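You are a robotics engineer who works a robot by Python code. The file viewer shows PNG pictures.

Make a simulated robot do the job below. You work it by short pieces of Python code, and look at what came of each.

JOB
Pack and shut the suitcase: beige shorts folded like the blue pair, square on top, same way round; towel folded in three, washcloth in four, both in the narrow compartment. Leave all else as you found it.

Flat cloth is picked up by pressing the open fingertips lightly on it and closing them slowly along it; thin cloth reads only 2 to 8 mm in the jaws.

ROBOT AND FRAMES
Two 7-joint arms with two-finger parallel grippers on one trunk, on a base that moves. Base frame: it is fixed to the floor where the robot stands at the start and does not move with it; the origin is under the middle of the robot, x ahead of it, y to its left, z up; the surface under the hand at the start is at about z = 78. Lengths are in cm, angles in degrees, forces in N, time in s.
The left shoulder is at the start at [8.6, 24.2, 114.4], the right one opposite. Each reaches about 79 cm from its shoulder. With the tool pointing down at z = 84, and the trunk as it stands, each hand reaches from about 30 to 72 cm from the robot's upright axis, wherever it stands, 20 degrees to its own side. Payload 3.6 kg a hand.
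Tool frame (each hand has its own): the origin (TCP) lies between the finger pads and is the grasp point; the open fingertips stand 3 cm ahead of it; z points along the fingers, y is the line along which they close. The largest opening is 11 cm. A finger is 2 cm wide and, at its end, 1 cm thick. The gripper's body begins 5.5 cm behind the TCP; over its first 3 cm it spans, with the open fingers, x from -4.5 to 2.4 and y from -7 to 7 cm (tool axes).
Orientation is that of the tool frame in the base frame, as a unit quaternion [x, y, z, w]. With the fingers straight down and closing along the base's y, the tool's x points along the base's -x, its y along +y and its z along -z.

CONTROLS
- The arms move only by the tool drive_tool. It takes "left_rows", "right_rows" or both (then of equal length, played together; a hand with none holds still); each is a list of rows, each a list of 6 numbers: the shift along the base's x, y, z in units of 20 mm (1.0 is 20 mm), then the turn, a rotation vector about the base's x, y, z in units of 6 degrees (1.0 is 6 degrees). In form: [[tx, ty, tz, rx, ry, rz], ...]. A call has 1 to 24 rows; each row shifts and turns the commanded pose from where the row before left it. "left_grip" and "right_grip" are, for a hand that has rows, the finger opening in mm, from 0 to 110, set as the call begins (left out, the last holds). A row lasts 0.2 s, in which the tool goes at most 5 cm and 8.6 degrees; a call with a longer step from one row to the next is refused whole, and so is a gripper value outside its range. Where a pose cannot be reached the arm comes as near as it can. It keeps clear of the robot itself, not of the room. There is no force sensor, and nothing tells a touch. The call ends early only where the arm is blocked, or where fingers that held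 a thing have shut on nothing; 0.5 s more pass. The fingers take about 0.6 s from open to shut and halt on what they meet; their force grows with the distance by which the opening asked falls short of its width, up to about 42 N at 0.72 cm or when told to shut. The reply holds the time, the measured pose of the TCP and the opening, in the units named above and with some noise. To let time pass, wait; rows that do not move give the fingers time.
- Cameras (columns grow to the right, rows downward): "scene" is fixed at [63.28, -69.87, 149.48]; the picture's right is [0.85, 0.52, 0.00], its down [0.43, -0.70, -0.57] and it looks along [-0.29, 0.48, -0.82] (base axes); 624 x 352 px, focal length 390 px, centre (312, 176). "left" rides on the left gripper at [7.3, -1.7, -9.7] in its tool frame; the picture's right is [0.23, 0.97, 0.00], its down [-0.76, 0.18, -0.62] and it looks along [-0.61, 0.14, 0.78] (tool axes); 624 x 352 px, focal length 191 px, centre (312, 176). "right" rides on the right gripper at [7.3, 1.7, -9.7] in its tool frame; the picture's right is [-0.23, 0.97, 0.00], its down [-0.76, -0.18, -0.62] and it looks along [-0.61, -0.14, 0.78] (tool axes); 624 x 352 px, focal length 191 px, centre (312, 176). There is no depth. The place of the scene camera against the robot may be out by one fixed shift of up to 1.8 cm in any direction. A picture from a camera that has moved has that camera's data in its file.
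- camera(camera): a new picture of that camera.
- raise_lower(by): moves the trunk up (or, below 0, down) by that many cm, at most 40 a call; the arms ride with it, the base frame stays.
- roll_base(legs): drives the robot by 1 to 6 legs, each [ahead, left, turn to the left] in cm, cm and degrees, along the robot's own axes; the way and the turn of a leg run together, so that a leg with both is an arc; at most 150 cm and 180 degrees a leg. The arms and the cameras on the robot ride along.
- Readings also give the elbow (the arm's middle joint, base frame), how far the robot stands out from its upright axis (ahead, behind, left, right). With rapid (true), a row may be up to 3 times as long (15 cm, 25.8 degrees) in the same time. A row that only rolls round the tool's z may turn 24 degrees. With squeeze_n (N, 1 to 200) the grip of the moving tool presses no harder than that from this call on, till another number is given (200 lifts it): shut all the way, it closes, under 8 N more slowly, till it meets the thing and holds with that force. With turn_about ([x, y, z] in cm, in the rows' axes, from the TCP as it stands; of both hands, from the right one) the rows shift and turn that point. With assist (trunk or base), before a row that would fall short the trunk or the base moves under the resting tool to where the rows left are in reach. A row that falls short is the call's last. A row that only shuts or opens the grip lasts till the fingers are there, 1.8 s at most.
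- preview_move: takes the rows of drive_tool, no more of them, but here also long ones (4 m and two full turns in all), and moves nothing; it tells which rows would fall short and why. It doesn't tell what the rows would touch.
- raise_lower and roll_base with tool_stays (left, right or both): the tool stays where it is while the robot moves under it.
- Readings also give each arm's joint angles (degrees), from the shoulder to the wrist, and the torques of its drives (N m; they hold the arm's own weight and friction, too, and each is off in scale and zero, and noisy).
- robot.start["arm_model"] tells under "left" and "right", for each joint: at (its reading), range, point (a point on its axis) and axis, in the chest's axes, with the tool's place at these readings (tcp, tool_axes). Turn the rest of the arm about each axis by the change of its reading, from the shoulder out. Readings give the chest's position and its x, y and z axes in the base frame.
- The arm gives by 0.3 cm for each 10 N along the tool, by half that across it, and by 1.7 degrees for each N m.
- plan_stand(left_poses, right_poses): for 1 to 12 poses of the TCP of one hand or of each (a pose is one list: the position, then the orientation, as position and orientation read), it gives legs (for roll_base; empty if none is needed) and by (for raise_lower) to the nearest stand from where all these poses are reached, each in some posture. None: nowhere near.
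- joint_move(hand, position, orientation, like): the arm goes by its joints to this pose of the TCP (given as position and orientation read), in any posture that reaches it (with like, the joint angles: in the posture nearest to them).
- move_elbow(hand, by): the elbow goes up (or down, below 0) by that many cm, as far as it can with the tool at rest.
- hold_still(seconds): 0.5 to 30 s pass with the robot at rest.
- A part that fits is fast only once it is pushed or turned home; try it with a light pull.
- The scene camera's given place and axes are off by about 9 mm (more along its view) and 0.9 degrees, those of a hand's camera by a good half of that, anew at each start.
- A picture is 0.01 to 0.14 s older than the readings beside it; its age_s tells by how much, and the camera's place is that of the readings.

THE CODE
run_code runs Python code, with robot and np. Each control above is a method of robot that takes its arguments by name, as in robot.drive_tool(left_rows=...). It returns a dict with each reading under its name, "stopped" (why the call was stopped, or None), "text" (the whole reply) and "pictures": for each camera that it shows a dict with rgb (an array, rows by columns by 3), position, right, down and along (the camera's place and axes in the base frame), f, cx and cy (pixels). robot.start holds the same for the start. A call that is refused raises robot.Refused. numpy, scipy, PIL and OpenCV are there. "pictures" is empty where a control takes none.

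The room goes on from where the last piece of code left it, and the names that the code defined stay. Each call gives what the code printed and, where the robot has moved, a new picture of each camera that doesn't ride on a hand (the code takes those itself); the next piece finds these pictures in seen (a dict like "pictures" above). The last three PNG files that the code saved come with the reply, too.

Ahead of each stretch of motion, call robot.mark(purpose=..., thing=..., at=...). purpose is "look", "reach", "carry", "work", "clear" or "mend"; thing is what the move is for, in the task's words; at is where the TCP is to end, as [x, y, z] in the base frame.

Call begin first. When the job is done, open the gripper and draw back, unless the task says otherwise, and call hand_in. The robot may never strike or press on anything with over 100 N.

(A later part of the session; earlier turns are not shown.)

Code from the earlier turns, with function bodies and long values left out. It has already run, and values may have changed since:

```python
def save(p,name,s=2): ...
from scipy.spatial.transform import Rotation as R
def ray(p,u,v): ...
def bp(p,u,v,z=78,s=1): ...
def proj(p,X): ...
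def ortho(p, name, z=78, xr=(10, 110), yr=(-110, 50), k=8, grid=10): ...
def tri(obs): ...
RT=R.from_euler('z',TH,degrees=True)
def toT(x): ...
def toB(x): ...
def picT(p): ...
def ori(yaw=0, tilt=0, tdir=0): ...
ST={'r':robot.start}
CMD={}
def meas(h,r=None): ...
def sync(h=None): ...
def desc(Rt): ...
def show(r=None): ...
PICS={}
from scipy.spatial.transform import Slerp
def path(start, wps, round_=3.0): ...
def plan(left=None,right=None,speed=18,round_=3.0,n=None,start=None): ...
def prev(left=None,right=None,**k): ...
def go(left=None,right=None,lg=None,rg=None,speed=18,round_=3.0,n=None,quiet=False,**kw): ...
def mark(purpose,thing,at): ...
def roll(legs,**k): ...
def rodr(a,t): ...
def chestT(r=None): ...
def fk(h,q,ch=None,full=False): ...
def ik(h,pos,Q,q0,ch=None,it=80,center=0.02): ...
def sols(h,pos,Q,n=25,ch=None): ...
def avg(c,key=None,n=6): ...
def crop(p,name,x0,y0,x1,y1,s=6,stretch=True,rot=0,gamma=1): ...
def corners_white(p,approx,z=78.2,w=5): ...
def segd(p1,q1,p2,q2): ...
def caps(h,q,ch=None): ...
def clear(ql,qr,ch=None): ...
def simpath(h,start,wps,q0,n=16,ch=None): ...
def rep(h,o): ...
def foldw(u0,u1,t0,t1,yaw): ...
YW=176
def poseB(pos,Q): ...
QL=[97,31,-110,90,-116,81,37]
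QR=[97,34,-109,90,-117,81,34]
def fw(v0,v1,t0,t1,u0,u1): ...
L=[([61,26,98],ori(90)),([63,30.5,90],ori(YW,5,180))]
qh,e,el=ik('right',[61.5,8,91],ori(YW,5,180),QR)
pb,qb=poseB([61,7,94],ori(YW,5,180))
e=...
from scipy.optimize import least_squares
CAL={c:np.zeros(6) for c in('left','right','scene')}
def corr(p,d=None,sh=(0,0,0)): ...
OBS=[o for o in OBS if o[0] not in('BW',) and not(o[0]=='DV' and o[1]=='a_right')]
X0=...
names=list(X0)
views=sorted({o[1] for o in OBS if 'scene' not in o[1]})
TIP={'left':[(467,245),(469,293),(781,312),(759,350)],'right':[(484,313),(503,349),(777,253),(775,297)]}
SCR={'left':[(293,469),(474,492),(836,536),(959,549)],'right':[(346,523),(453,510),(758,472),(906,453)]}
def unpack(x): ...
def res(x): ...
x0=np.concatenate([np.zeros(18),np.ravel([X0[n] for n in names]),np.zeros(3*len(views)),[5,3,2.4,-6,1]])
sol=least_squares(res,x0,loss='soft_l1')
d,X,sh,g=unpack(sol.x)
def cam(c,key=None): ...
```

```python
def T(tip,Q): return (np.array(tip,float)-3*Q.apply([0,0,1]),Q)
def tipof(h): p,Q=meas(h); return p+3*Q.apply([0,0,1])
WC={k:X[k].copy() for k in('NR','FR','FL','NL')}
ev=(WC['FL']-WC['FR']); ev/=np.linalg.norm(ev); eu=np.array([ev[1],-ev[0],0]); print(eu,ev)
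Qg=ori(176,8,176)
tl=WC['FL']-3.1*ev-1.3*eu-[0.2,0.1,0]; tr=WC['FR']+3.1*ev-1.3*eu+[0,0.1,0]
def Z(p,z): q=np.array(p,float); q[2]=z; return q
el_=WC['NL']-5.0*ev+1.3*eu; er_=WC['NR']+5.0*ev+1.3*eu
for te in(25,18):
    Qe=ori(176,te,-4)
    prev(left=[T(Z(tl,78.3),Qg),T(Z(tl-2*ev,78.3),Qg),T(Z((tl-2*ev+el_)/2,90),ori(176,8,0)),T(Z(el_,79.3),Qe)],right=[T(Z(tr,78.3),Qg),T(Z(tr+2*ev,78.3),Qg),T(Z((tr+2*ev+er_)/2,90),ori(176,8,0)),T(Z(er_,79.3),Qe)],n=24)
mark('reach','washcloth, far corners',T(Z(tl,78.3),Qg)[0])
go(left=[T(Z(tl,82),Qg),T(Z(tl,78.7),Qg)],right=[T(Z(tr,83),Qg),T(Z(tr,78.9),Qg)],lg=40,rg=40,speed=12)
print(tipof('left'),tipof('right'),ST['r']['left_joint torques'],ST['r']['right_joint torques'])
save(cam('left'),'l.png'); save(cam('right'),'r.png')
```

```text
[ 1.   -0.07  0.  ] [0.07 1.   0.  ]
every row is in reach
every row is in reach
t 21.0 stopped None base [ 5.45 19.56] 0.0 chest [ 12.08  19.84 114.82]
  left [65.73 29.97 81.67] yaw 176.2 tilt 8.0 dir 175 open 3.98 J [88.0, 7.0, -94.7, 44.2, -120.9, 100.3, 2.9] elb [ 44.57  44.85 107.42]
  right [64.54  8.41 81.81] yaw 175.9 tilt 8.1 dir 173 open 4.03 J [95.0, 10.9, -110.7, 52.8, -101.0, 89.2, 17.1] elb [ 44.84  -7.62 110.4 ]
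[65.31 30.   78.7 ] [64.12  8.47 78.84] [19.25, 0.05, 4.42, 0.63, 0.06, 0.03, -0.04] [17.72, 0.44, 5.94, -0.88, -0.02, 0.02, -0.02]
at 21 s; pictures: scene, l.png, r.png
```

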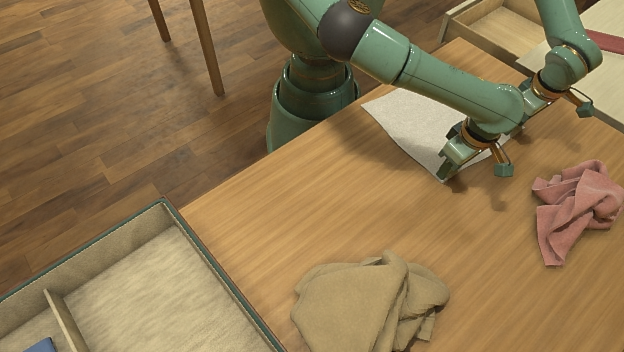

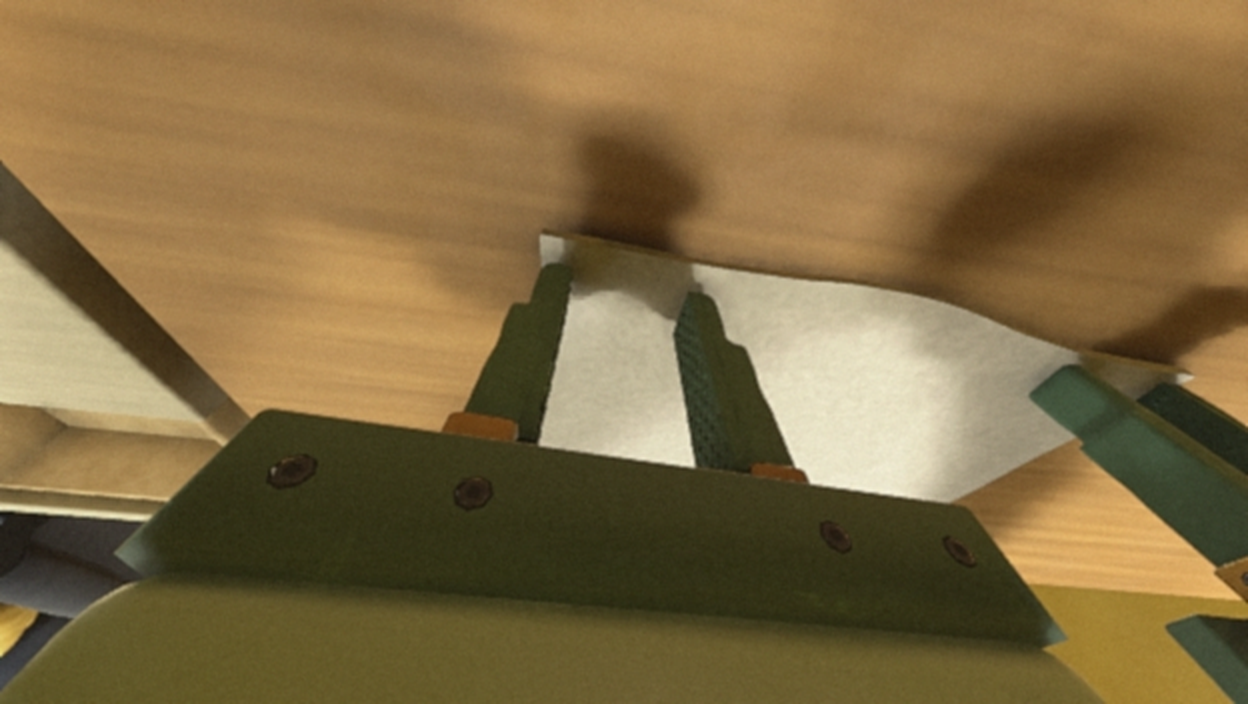

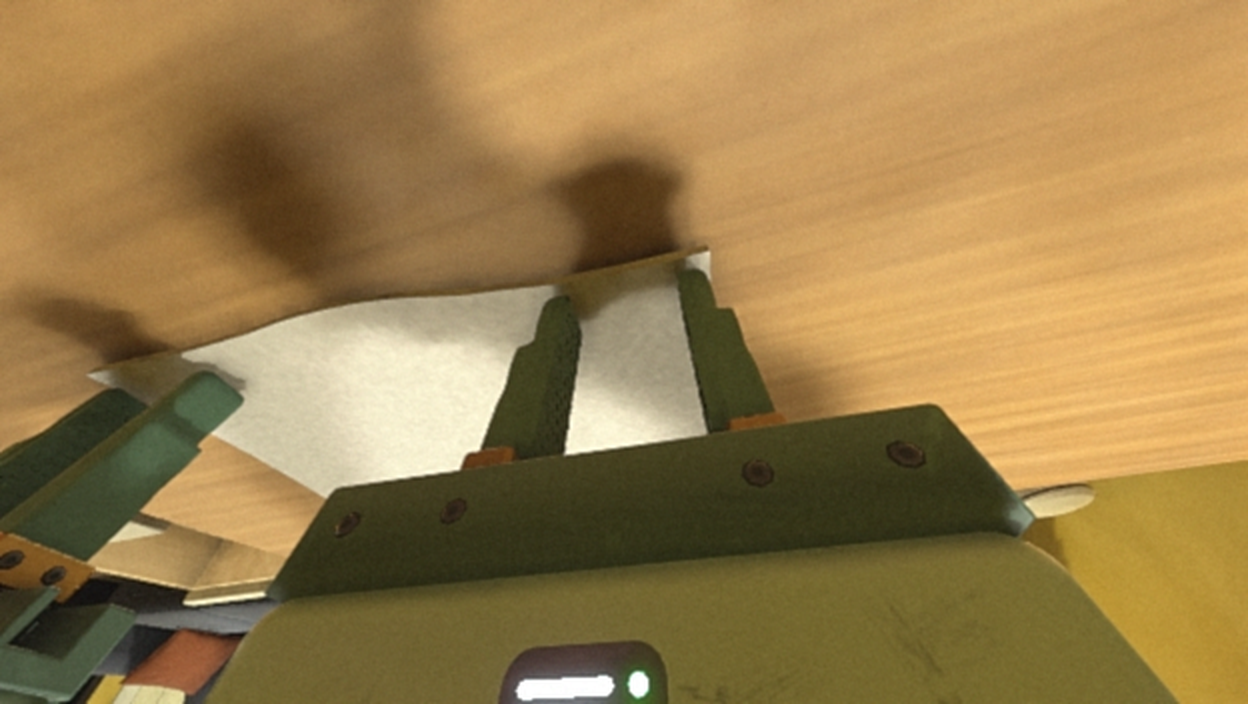

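```python
def rel(h,d,Q=None): return [(CMD[h][0]+np.array(d,float),Q)]
def press(hands,step=0.3,maxn=4,thr=0.1):
    act=list(hands)
    for i in range(maxn):
        go(**{h:rel(h,[0,0,-step]) for h in act},n=1,quiet=True)
        for h in list(act):
            dz=meas(h)[0][2]-CMD[h][0][2]
            print(h,'tip',tipof(h),'dz %.2f'%dz,ST['r'][h+'_joint torques'])
            if dz>thr: act.remove(h)
        if not act: break
press(['left','right'],0.35,3)
save(cam('left'),'l.png'); save(cam('right'),'r.png')
```

```text
left tip [65.38 30.02 78.44] dz 0.09 [19.16, -0.66, 3.89, 0.57, 0.14, -0.03, -0.04]
right tip [64.19  8.49 78.57] dz 0.02 [16.21, -0.82, 5.59, -1.1, 0.03, -0.06, 0.0]
left tip [65.34 30.03 78.18] dz 0.18 [17.39, -1.09, 3.52, 0.22, 0.11, -0.1, -0.09]
right tip [64.18  8.51 78.44] dz 0.24 [14.58, -0.54, 4.77, -0.58, 0.25, -0.05, 0.04]
at 22 s; pictures: scene, l.png, r.png
```

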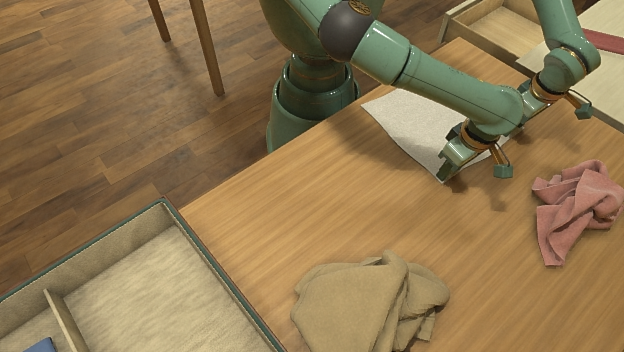

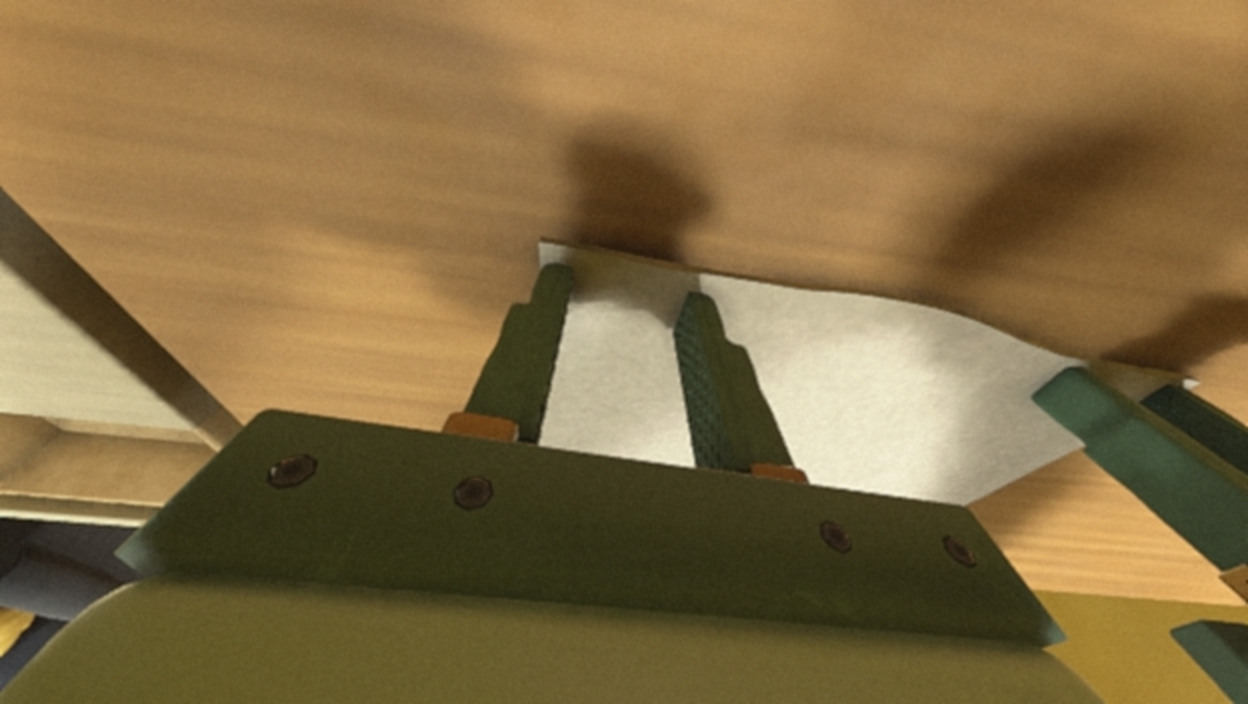

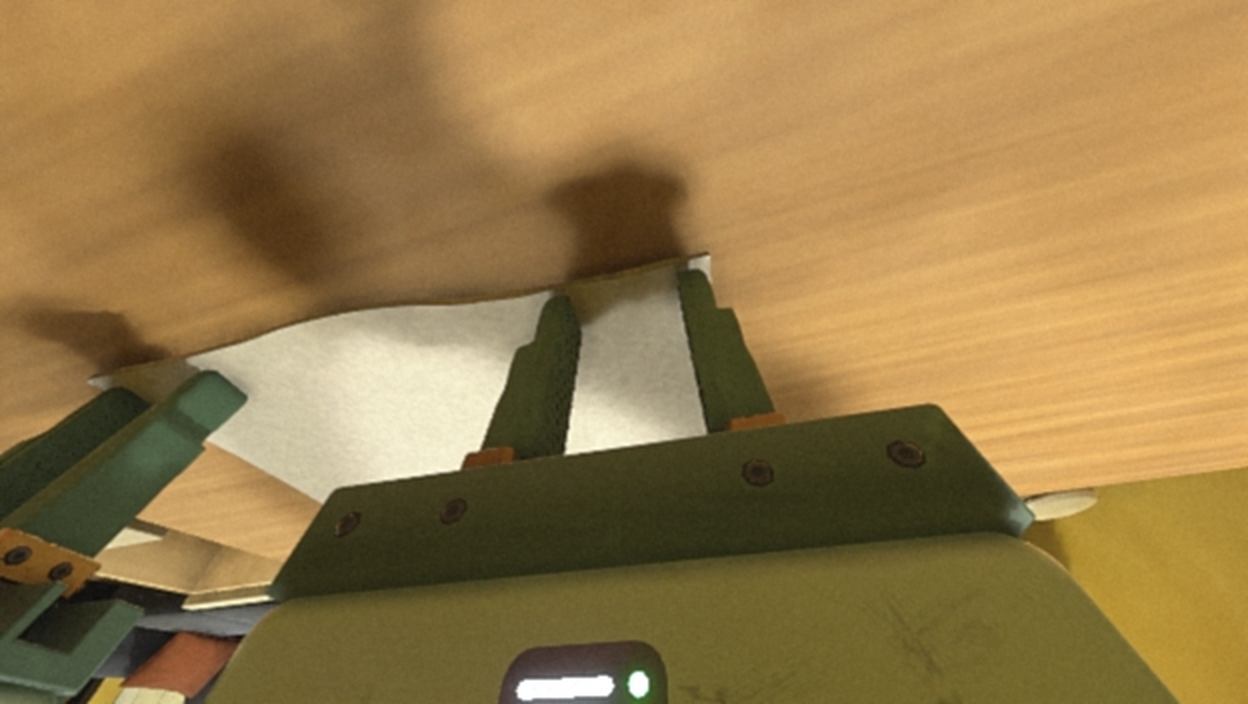

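```python
def pinch(sh,o0=40,steps=(27,14,0),**kw):
    # sh: hand -> unit vector along which the TCP shifts so that one finger stays put
    o=o0
    for o1 in steps:
        d=(o-max(o1,3))/20
        go(**{h:rel(h,np.array(v)*d) for h,v in sh.items()},lg=o1 if 'left' in sh else None,rg=o1 if 'right' in sh else None,n=1,quiet=True,**kw)
        o=o1
        print(o1,[(h,ST['r'][h+'_opening'],tipof(h)) for h in sh])
mark('work','washcloth, pinch the far corners',CMD['left'][0]-1.85*ev)
pinch({'left':-ev,'right':ev})
save(cam('left'),'l.png'); save(cam('right'),'r.png')
```

```text
27 [('left', 2.58, array([65.28, 29.42, 78.19])), ('right', 2.55, array([64.22,  9.16, 78.42]))]
14 [('left', 1.38, array([65.27, 28.79, 78.17])), ('right', 1.43, array([64.27,  9.86, 78.42]))]
0 [('left', 0.55, array([65.22, 28.19, 78.2 ])), ('right', 0.6, array([64.36, 10.33, 78.44]))]
at 25 s; pictures: scene, l.png, r.png
```

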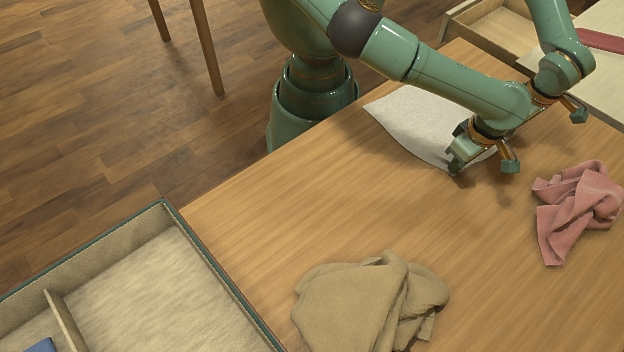

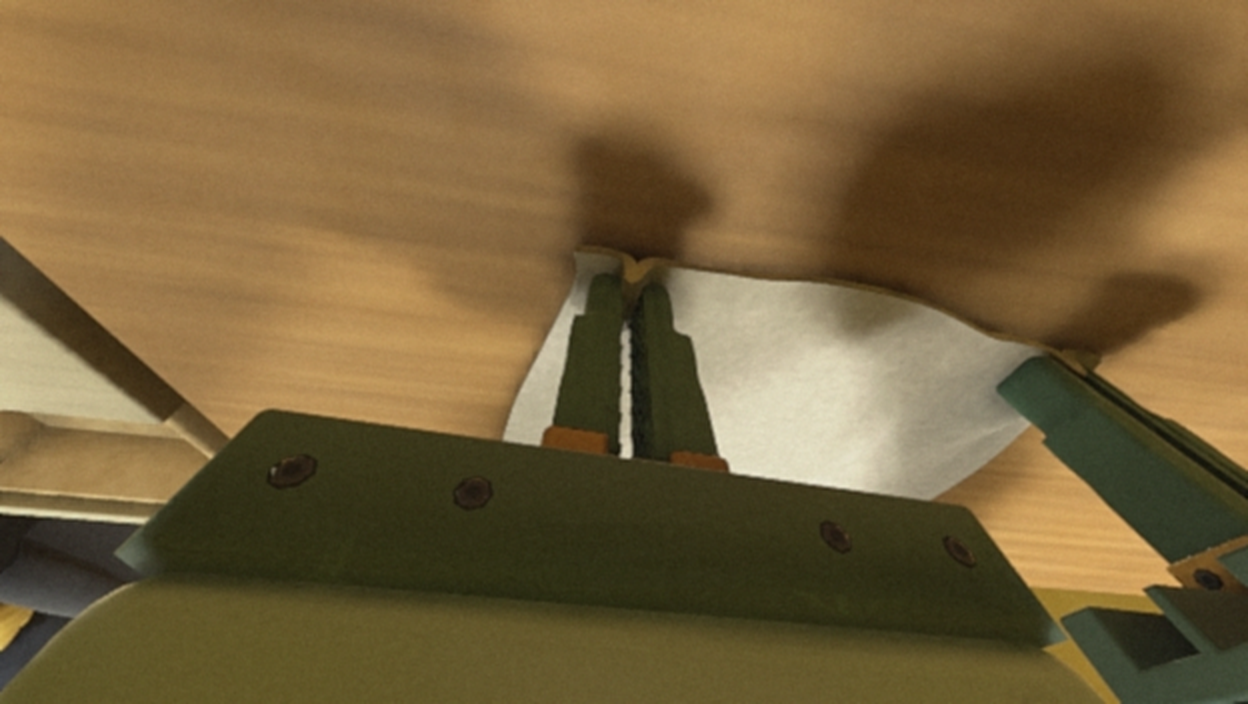

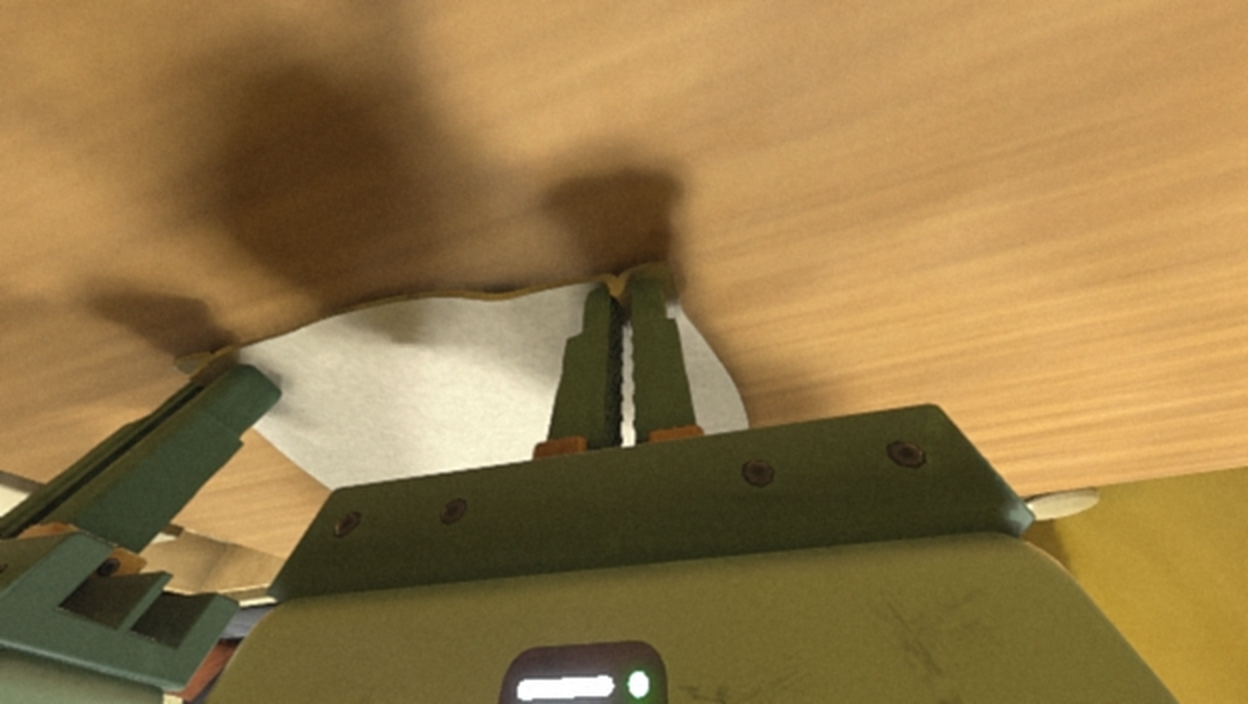

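```python
a_l=CMD['left'][0]+3*Qg.apply([0,0,1]); a_r=CMD['right'][0]+3*Qg.apply([0,0,1])
el_=WC['NL']-4.9*ev+1.6*eu-[0.2,0.1,0]; er_=WC['NR']+4.9*ev+1.6*eu+[0,0.1,0]
Qe=ori(176,28,-4)
def arc(a,b,Qa,Qb,fz):
    sl=Slerp([0,1],R.concatenate([Qa,Qb]))
    return [T(Z(a+(b-a)*f,z),sl(min(1,max(0,w)))) for f,z,w in fz]
fz=[(0.08,82,0.1),(0.3,87.5,0.4),(0.52,90,0.7),(0.78,86,0.95),(0.93,82,1)]
L=arc(a_l,el_,Qg,Qe,fz); Rr=arc(a_r,er_,Qg,Qe,fz)
r=prev(left=L+[T(Z(el_,79.3),Qe)],right=Rr+[T(Z(er_,79.3),Qe)])
if 'every row' in r['text']:
    mark('work','washcloth, first fold',T(Z(el_,79.3),Qe)[0])
    go(left=L,right=Rr,speed=12)
    save(cam('left','e_left'),'l.png'); save(cam('right','e_right'),'r.png'); save(cam('scene'),'s.png')
```

```text
left hand would fall short: row 12 (row 12: joint 3, 5 at its end (1 is at the shoulder); short by 1.8 cm and 1.0 degrees; another posture of the arm reaches the last pose; with assist the robot looks for a place from which the rows are in reach)
right hand would fall short: row 11 (row 11: the arm would meet the robot's body; short by 0.7 cm and 0.0 degrees; the last pose is in reach with the trunk moved by 5.0 cm; with assist the robot looks for a place from which the rows are in reach)
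at 25 s; pictures: scene
```

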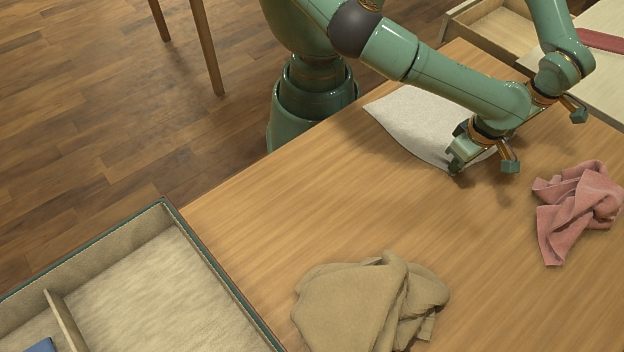

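```python
fz=[(0.08,82,0.1),(0.3,87.5,0.35),(0.52,90,0.6),(0.78,86,0.85),(0.93,82,1)]
for te in(24,21,18,14):
    Qe=ori(176,te,-4)
    L=arc(a_l,el_,Qg,Qe,fz); Rr=arc(a_r,er_,Qg,Qe,fz)
    r=prev(left=L+[T(Z(el_,79.3),Qe)],right=Rr+[T(Z(er_,79.3),Qe)],speed=12)
    if 'every row' in r['text']: break
print(te)
if 'every row' in r['text']:
    mark('work','washcloth, first fold',T(Z(el_,79.3),Qe)[0])
    go(left=L,right=Rr,speed=12)
    save(cam('left','e_left'),'l.png'); save(cam('right','e_right'),'r.png'); crop(avg('scene'),'s.png',330,30,560,200,s=5)
```

```text
every row is in reach
24
t 29.1 stopped None base [ 5.45 19.56] 0.0 chest [ 12.06  19.88 114.81]
  left [40.47 30.44 84.79] yaw 176.1 tilt 23.7 dir -4 open 0.53 J [106.0, 23.6, -126.4, 140.3, -163.6, 91.9, 96.7] elb [ 43.6   54.37 115.48]
  right [39.68 12.41 84.65] yaw 176.2 tilt 23.7 dir -3 open 0.37 J [104.4, 14.3, -122.9, 136.3, -160.2, 98.0, 104.7] elb [ 44.75  -9.77 114.92]
at 29 s; pictures: scene, l.png, r.png, s.png
```

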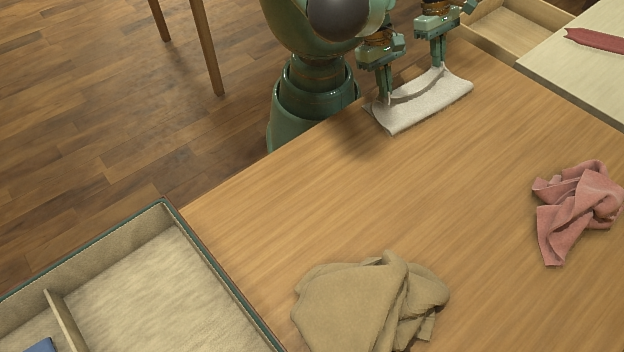

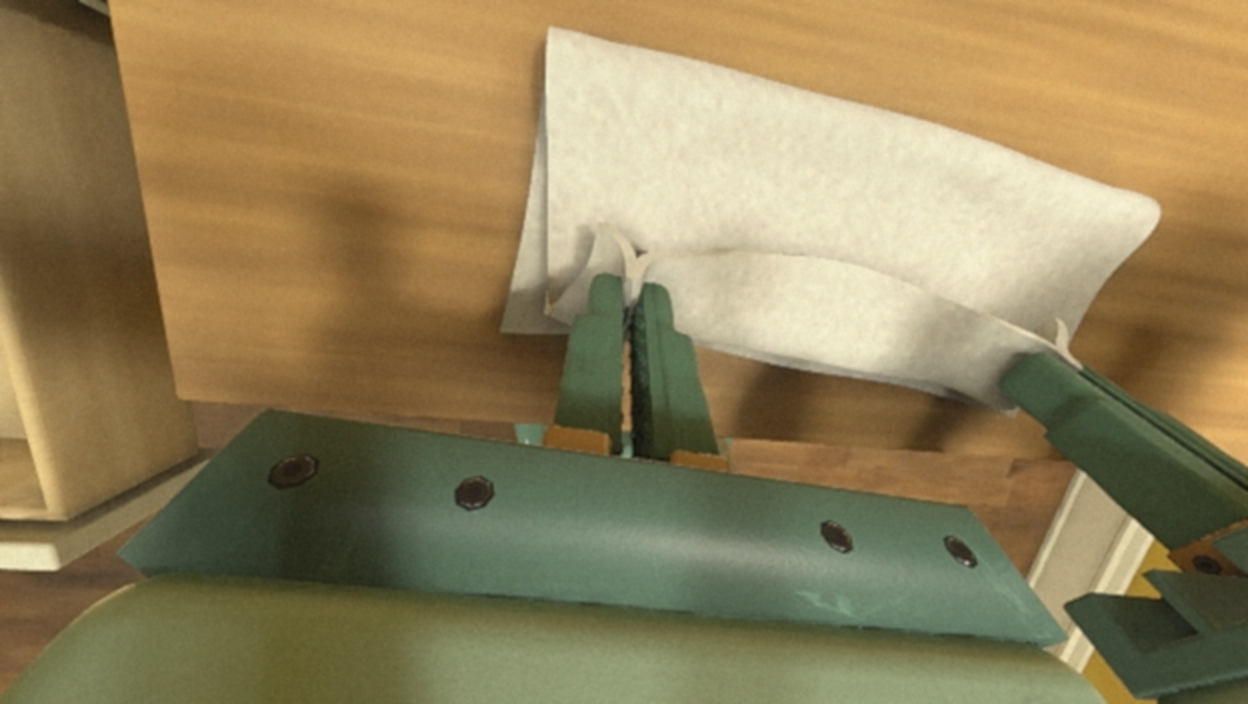

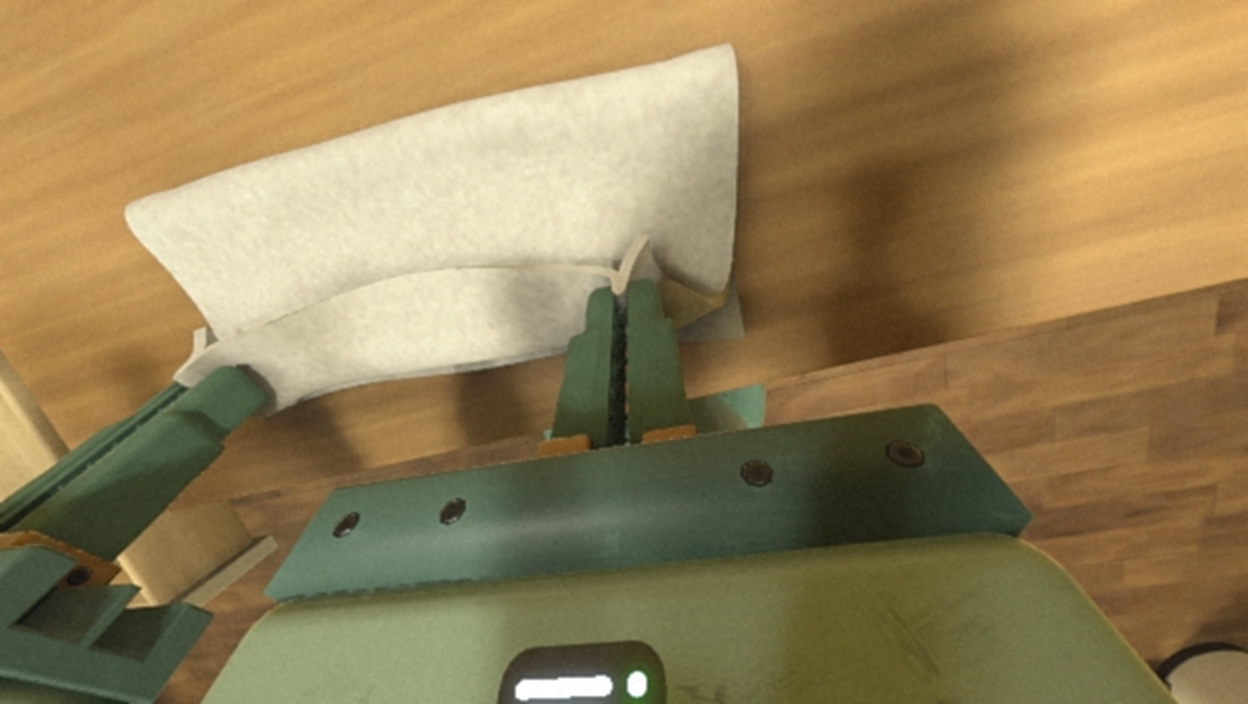

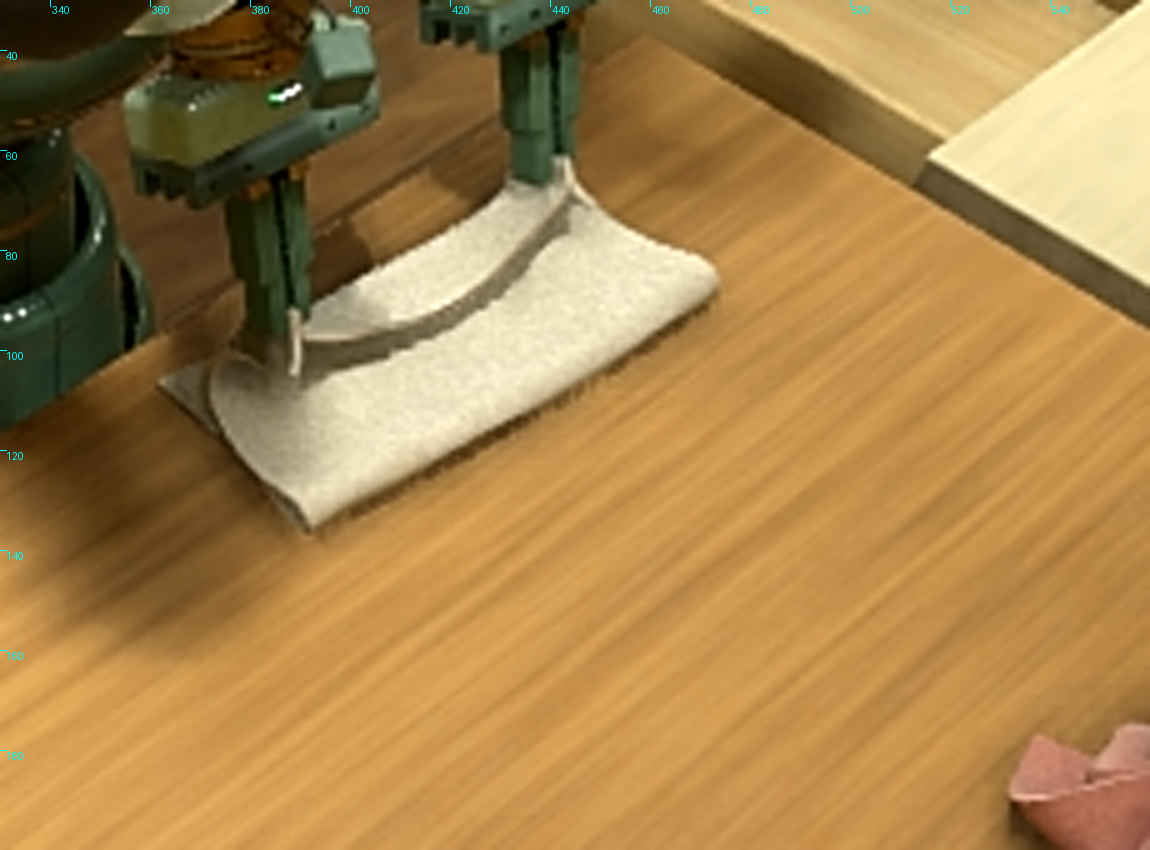

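```python
l=PICS['e_left'];r_=PICS['e_right']
print('crease L',tri([(l,548/2,28/2),(r_,127/2,208/2)]),'R',tri([(l,1160/2,205/2),(r_,733/2,44/2)]))
print(bp(l,548,28,79,2),bp(r_,733,44,79,2),'NL',bp(l,500,332,78.4,2),'NR',bp(r_,744,337,78.4,2),tipof('left'),tipof('right'))
ortho(l,'o1.png',z=78.8,xr=(30,60),yr=(0,42),k=24,grid=5); ortho(r_,'o2.png',z=78.8,xr=(30,60),yr=(0,42),k=24,grid=5)
```

```text
crease L (array([50.43, 33.84, 79.86]), [array([ 0.1, -2.5]), array([1.5, 1.5])]) R (array([48.67,  6.31, 79.58]), [array([ 2.1, -2.1]), array([0.2, 3.2])])
[50.67 33.96 79.  ] [49.09  6.14 79.  ] NL [39.03 35.2  78.4 ] NR [37.53  7.72 78.4 ] [41.68 30.35 82.04] [40.88 12.34 81.9 ]
at 29 s; pictures: o1.png, o2.png
```

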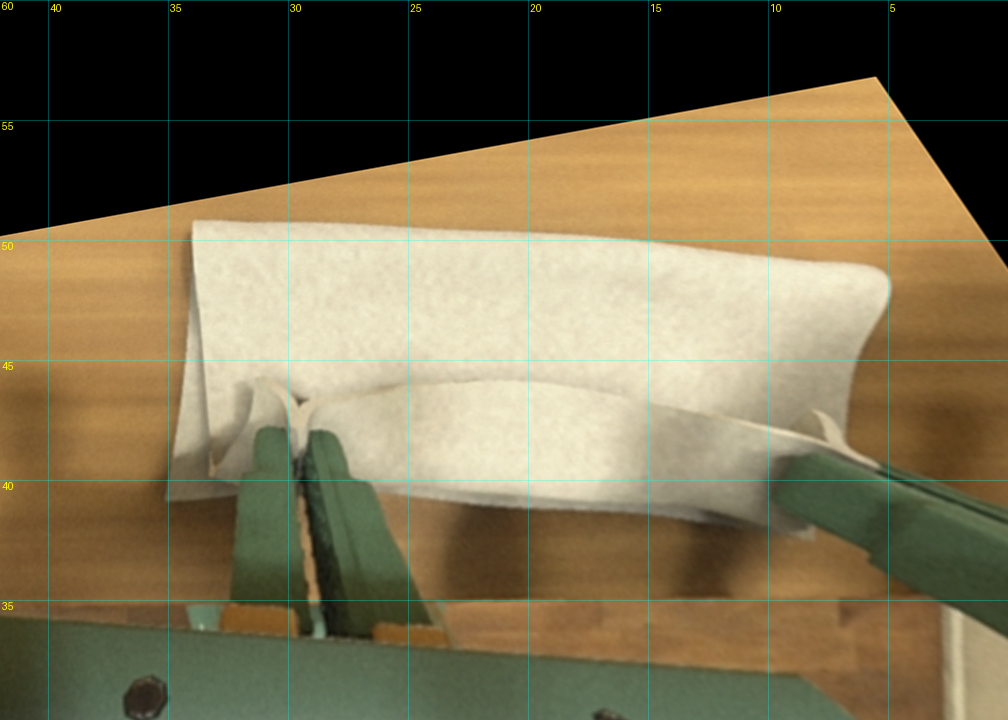

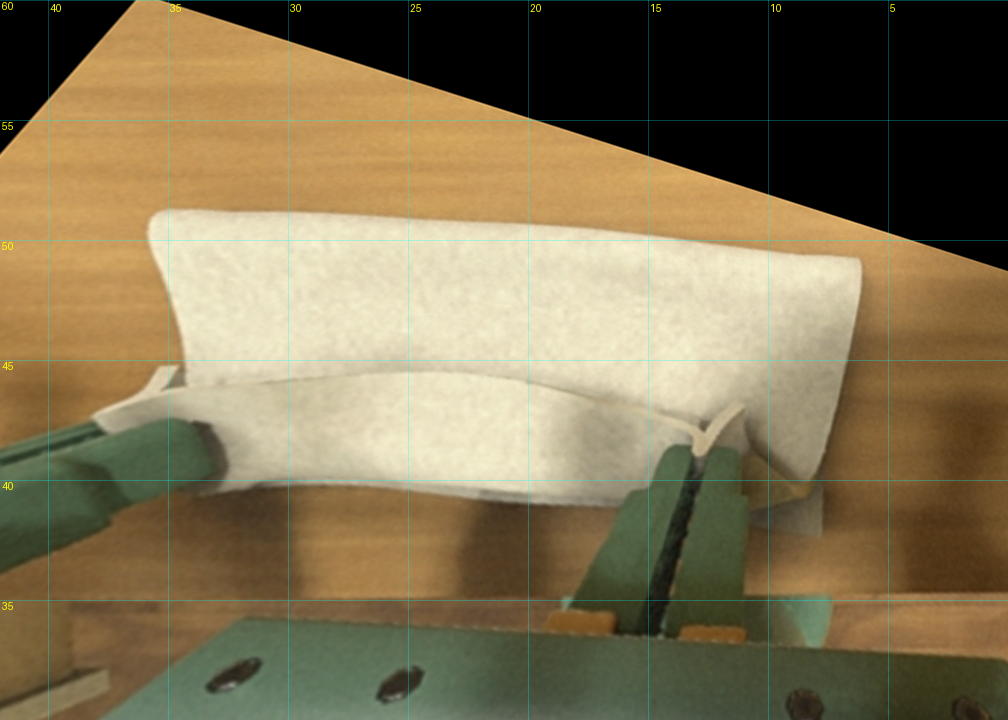

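```python
mark('work','washcloth, first fold',CMD['left'][0]+4.2*eu)
d1=3.5*eu+[0,0,3.0]; d2=4.3*eu+[0,0,0.3]
go(left=rel('left',d1)+rel('left',d2),right=rel('right',d1)+rel('right',d2),speed=8,round_=1)
l=cam('left','e_left');r_=cam('right','e_right')
ortho(l,'o1.png',z=78.8,xr=(30,60),yr=(0,42),k=24,grid=5); ortho(r_,'o2.png',z=78.8,xr=(30,60),yr=(0,42),k=24,grid=5);crop(avg('scene'),'s.png',330,30,560,200,s=5)
```

```text
t 30.8 stopped None base [ 5.45 19.56] 0.0 chest [ 12.06  19.89 114.79]
  left [44.74 30.18 85.06] yaw 176.1 tilt 23.7 dir -4 open 0.53 J [106.6, 26.5, -123.5, 133.4, -157.3, 86.1, 89.7] elb [ 43.11  55.67 115.92]
  right [43.92 12.15 84.98] yaw 176.2 tilt 23.7 dir -3 open 0.37 J [106.0, 18.3, -121.8, 130.6, -155.3, 91.5, 98.4] elb [ 44.29 -11.83 115.7 ]
at 31 s; pictures: scene, o1.png, o2.png, s.png
```

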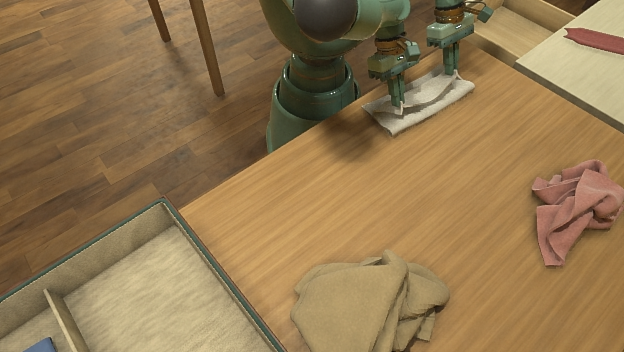

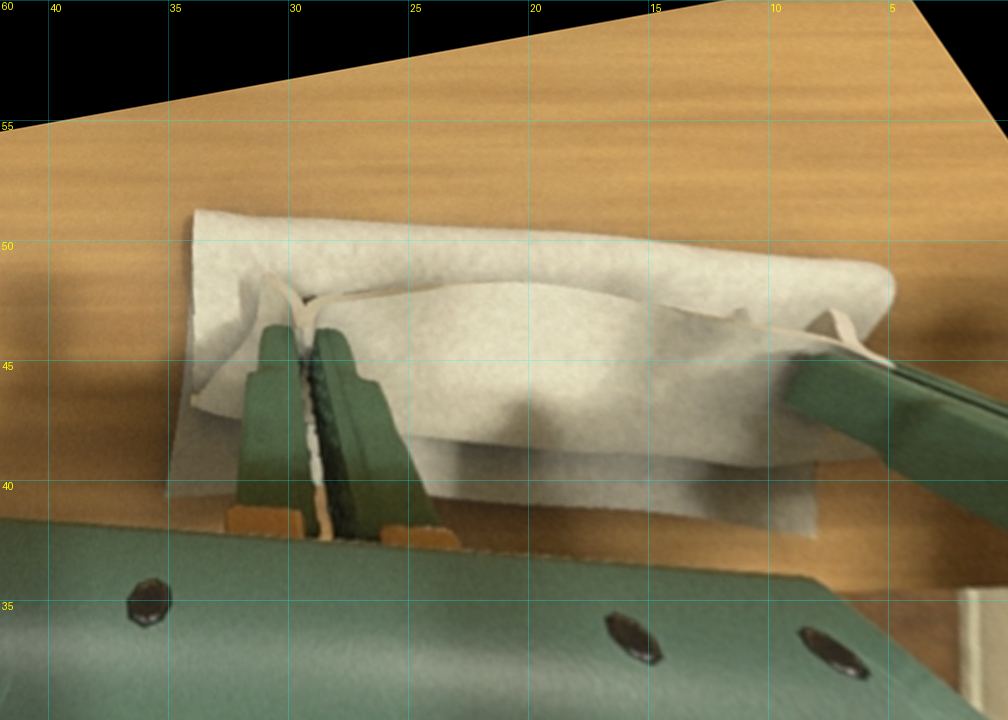

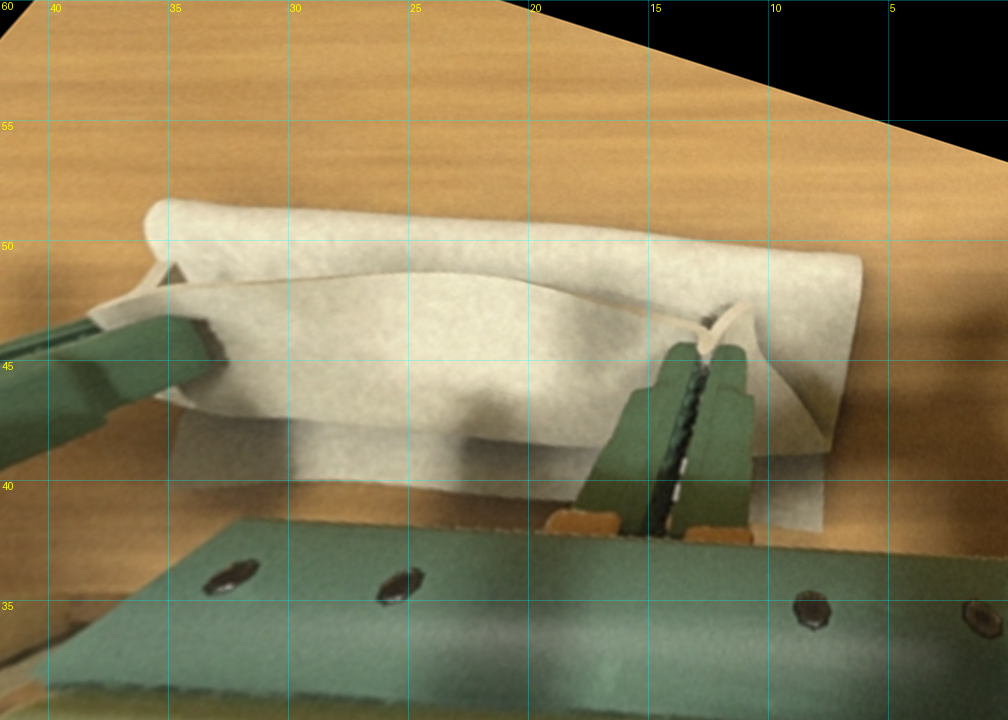

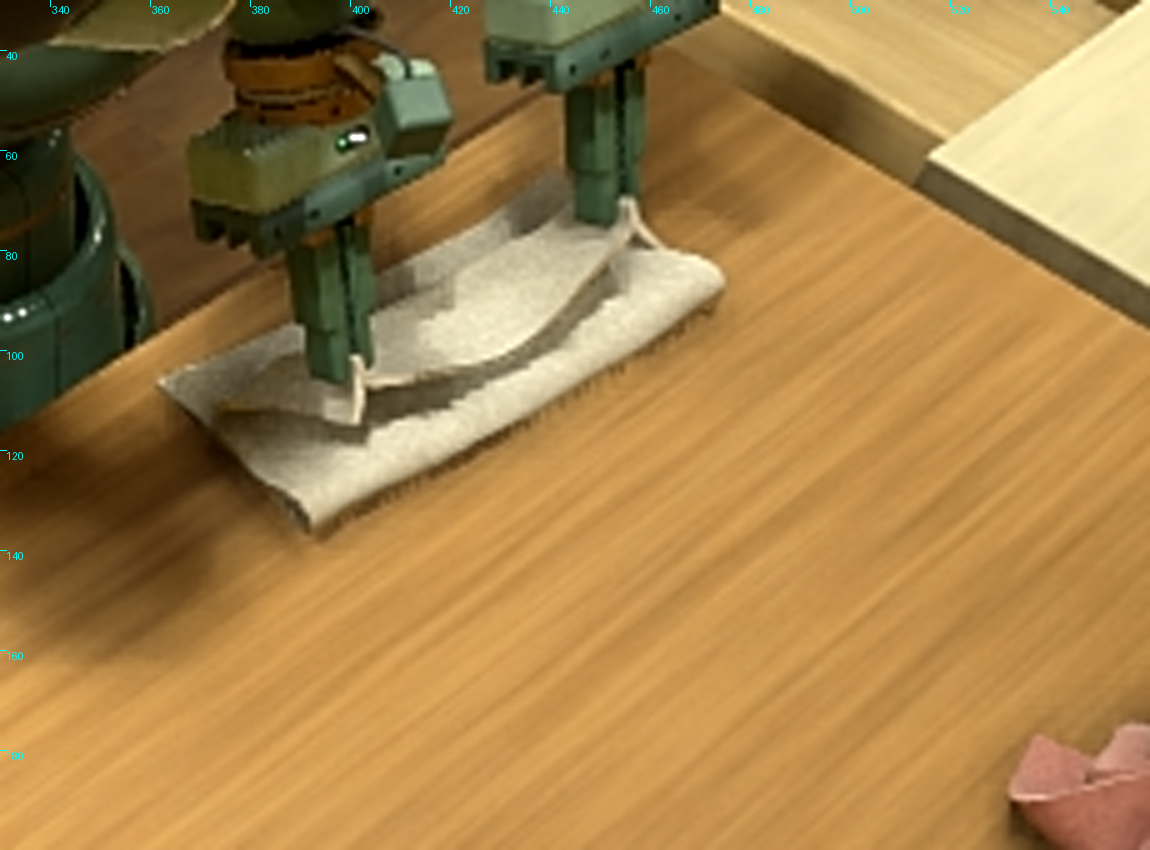

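```python
def ctip(h): return CMD[h][0]+3*CMD[h][1].apply([0,0,1])
def wl(s,z,Q): return T(Z(WC['NL']-4.9*ev+s*eu-[0.2,0.1,0],z),Q)
def wr(s,z,Q): return T(Z(WC['NR']+4.9*ev+s*eu+[0,0.1,0],z),Q)
seq=[(14,88,ori(176,24,-4)),(21.5,87.3,ori(176,30,-4))]
L=[wl(*a) for a in seq]; Rr=[wr(*a) for a in seq]
r=prev(left=L,right=Rr)
mark('mend','washcloth, first fold',L[-1][0])
go(left=L,right=Rr,speed=12)
l=cam('left','e_left');r_=cam('right','e_right')
save(l,'l.png');crop(avg('scene'),'s.png',330,30,560,200,s=5)
```

```text
every row is in reach
t 33.0 stopped None base [ 5.45 19.56] 0.0 chest [ 12.12  19.86 114.72]
  left [58.33 29.24 89.92] yaw 176.0 tilt 30.2 dir -4 open 0.53 J [111.8, 26.3, -118.3, 112.4, -143.8, 74.7, 73.8] elb [ 42.89  55.5  118.6 ]
  right [57.52 11.18 89.79] yaw 176.3 tilt 29.9 dir -3 open 0.37 J [111.1, 23.0, -117.3, 111.9, -145.0, 80.9, 80.2] elb [ 43.42 -14.12 118.4 ]
at 33 s; pictures: scene, l.png, s.png
```

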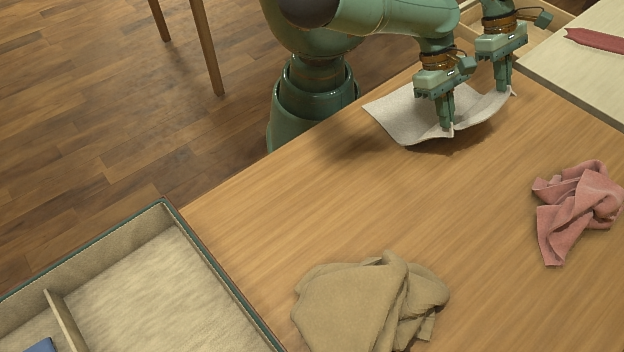

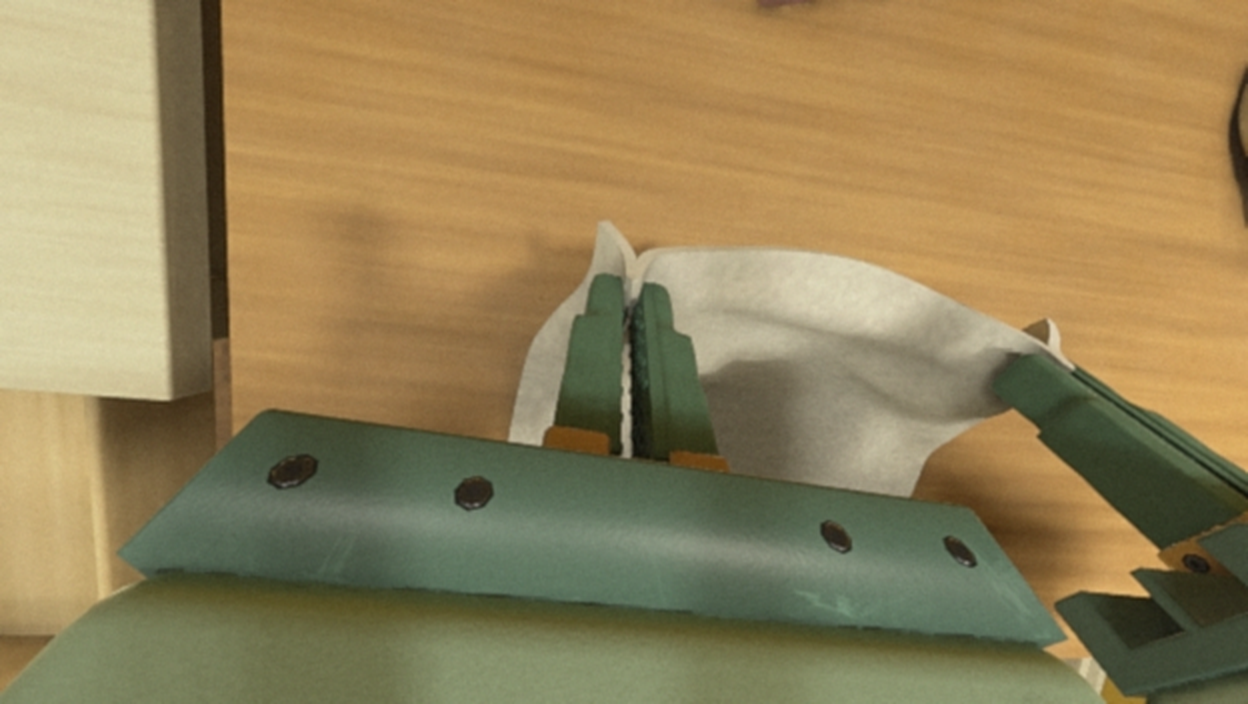

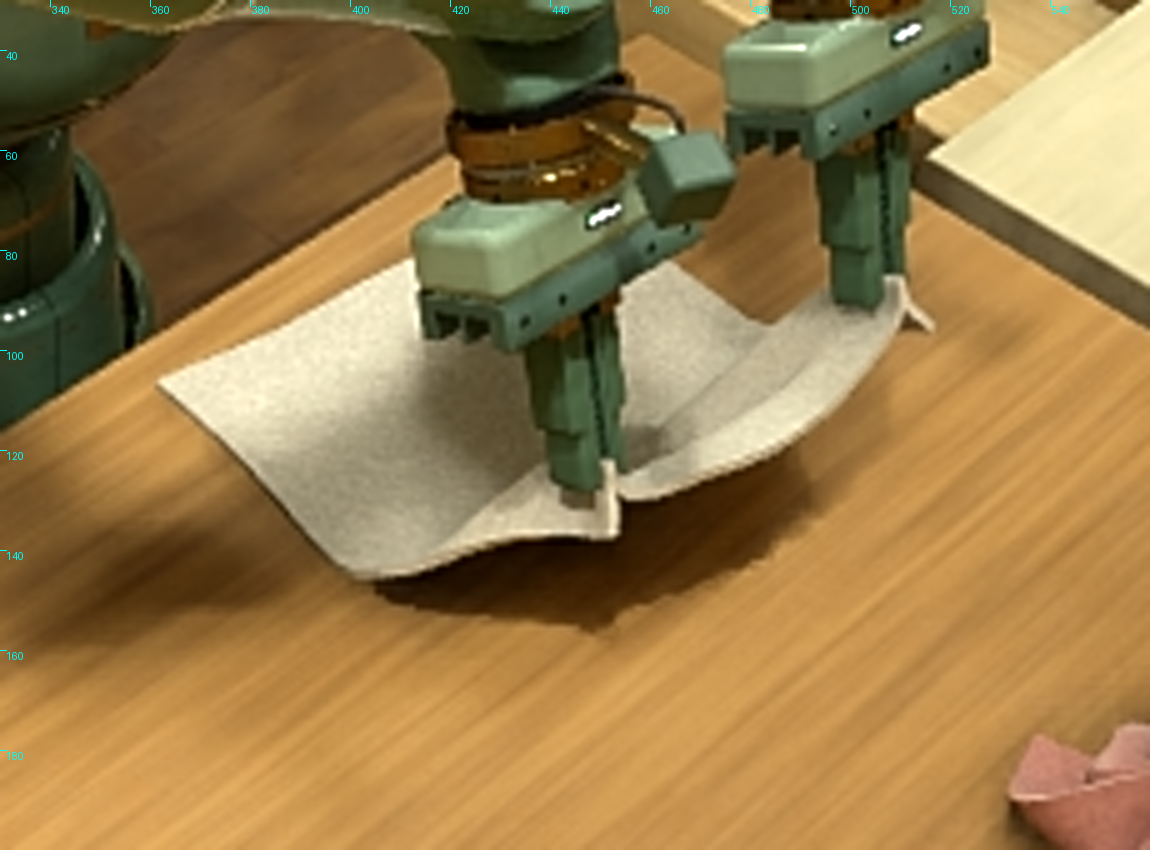

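```python
Qe=ori(176,50,-4)
mark('work','washcloth, first fold',wl(8.5,83,Qe)[0])
c0={h:CMD[h] for h in CMD}
roll([[-7,0,0]])
seq=[(12,86.5,ori(176,42,-4)),(8.5,83,Qe)]
L=[wl(*a) for a in seq]; Rr=[wr(*a) for a in seq]
r=prev(left=L+[wl(5,81,Qe)],right=Rr+[wr(5,81,Qe)])
r=prev(left=L,right=Rr)
if 'every row' in r['text']:
    go(left=L,right=Rr,speed=10)
    l=cam('left','e_left');r_=cam('right','e_right')
    ortho(l,'o1.png',z=79,xr=(30,60),yr=(0,42),k=24,grid=5); ortho(r_,'o2.png',z=79,xr=(30,60),yr=(0,42),k=24,grid=5);crop(avg('scene'),'s.png',330,30,560,200,s=5)
```

```text
t 34.5 stopped None base [-1.46 20.21] -0.2 chest [  5.04  19.87 114.73]
  left [51.25 29.24 90.03] yaw 176.0 tilt 30.2 dir -4 open 0.53 J [111.9, 26.2, -118.2, 112.4, -143.5, 74.7, 73.7] elb [ 35.98  55.51 118.71]
  right [50.45 11.24 89.87] yaw 176.2 tilt 30.0 dir -3 open 0.37 J [111.1, 23.0, -117.2, 112.0, -145.0, 80.9, 80.2] elb [ 36.43 -14.14 118.5 ]
left hand would fall short: row 3, 4, 5, 6 (row 3: joint 5 at its end (1 is at the shoulder); short by 0.7 cm and 2.0 degrees; another posture of the arm reaches the last pose; with assist the robot looks for a place from which the rows are in reach)
right hand would fall short: row 4, 5 (row 4: joint 3, 5 at its end (1 is at the shoulder); short by 0.7 cm and 1.0 degrees; another posture of the arm reaches the last pose; with assist the robot looks for a place from which the rows are in reach)
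left hand would fall short: row 4, 5 (row 4: joint 3, 5 at its end (1 is at the shoulder); short by 3.0 cm and 5.0 degrees; another posture of the arm reaches the last pose; with assist the robot looks for a place from which the rows are in reach)
right hand would fall short: row 5 (row 5: joint 3, 5 at its end (1 is at the shoulder); short by 1.6 cm and 3.0 degrees; another posture of the arm reaches the last pose; with assist the robot looks for a place from which the rows are in reach)
at 35 s; pictures: scene
```

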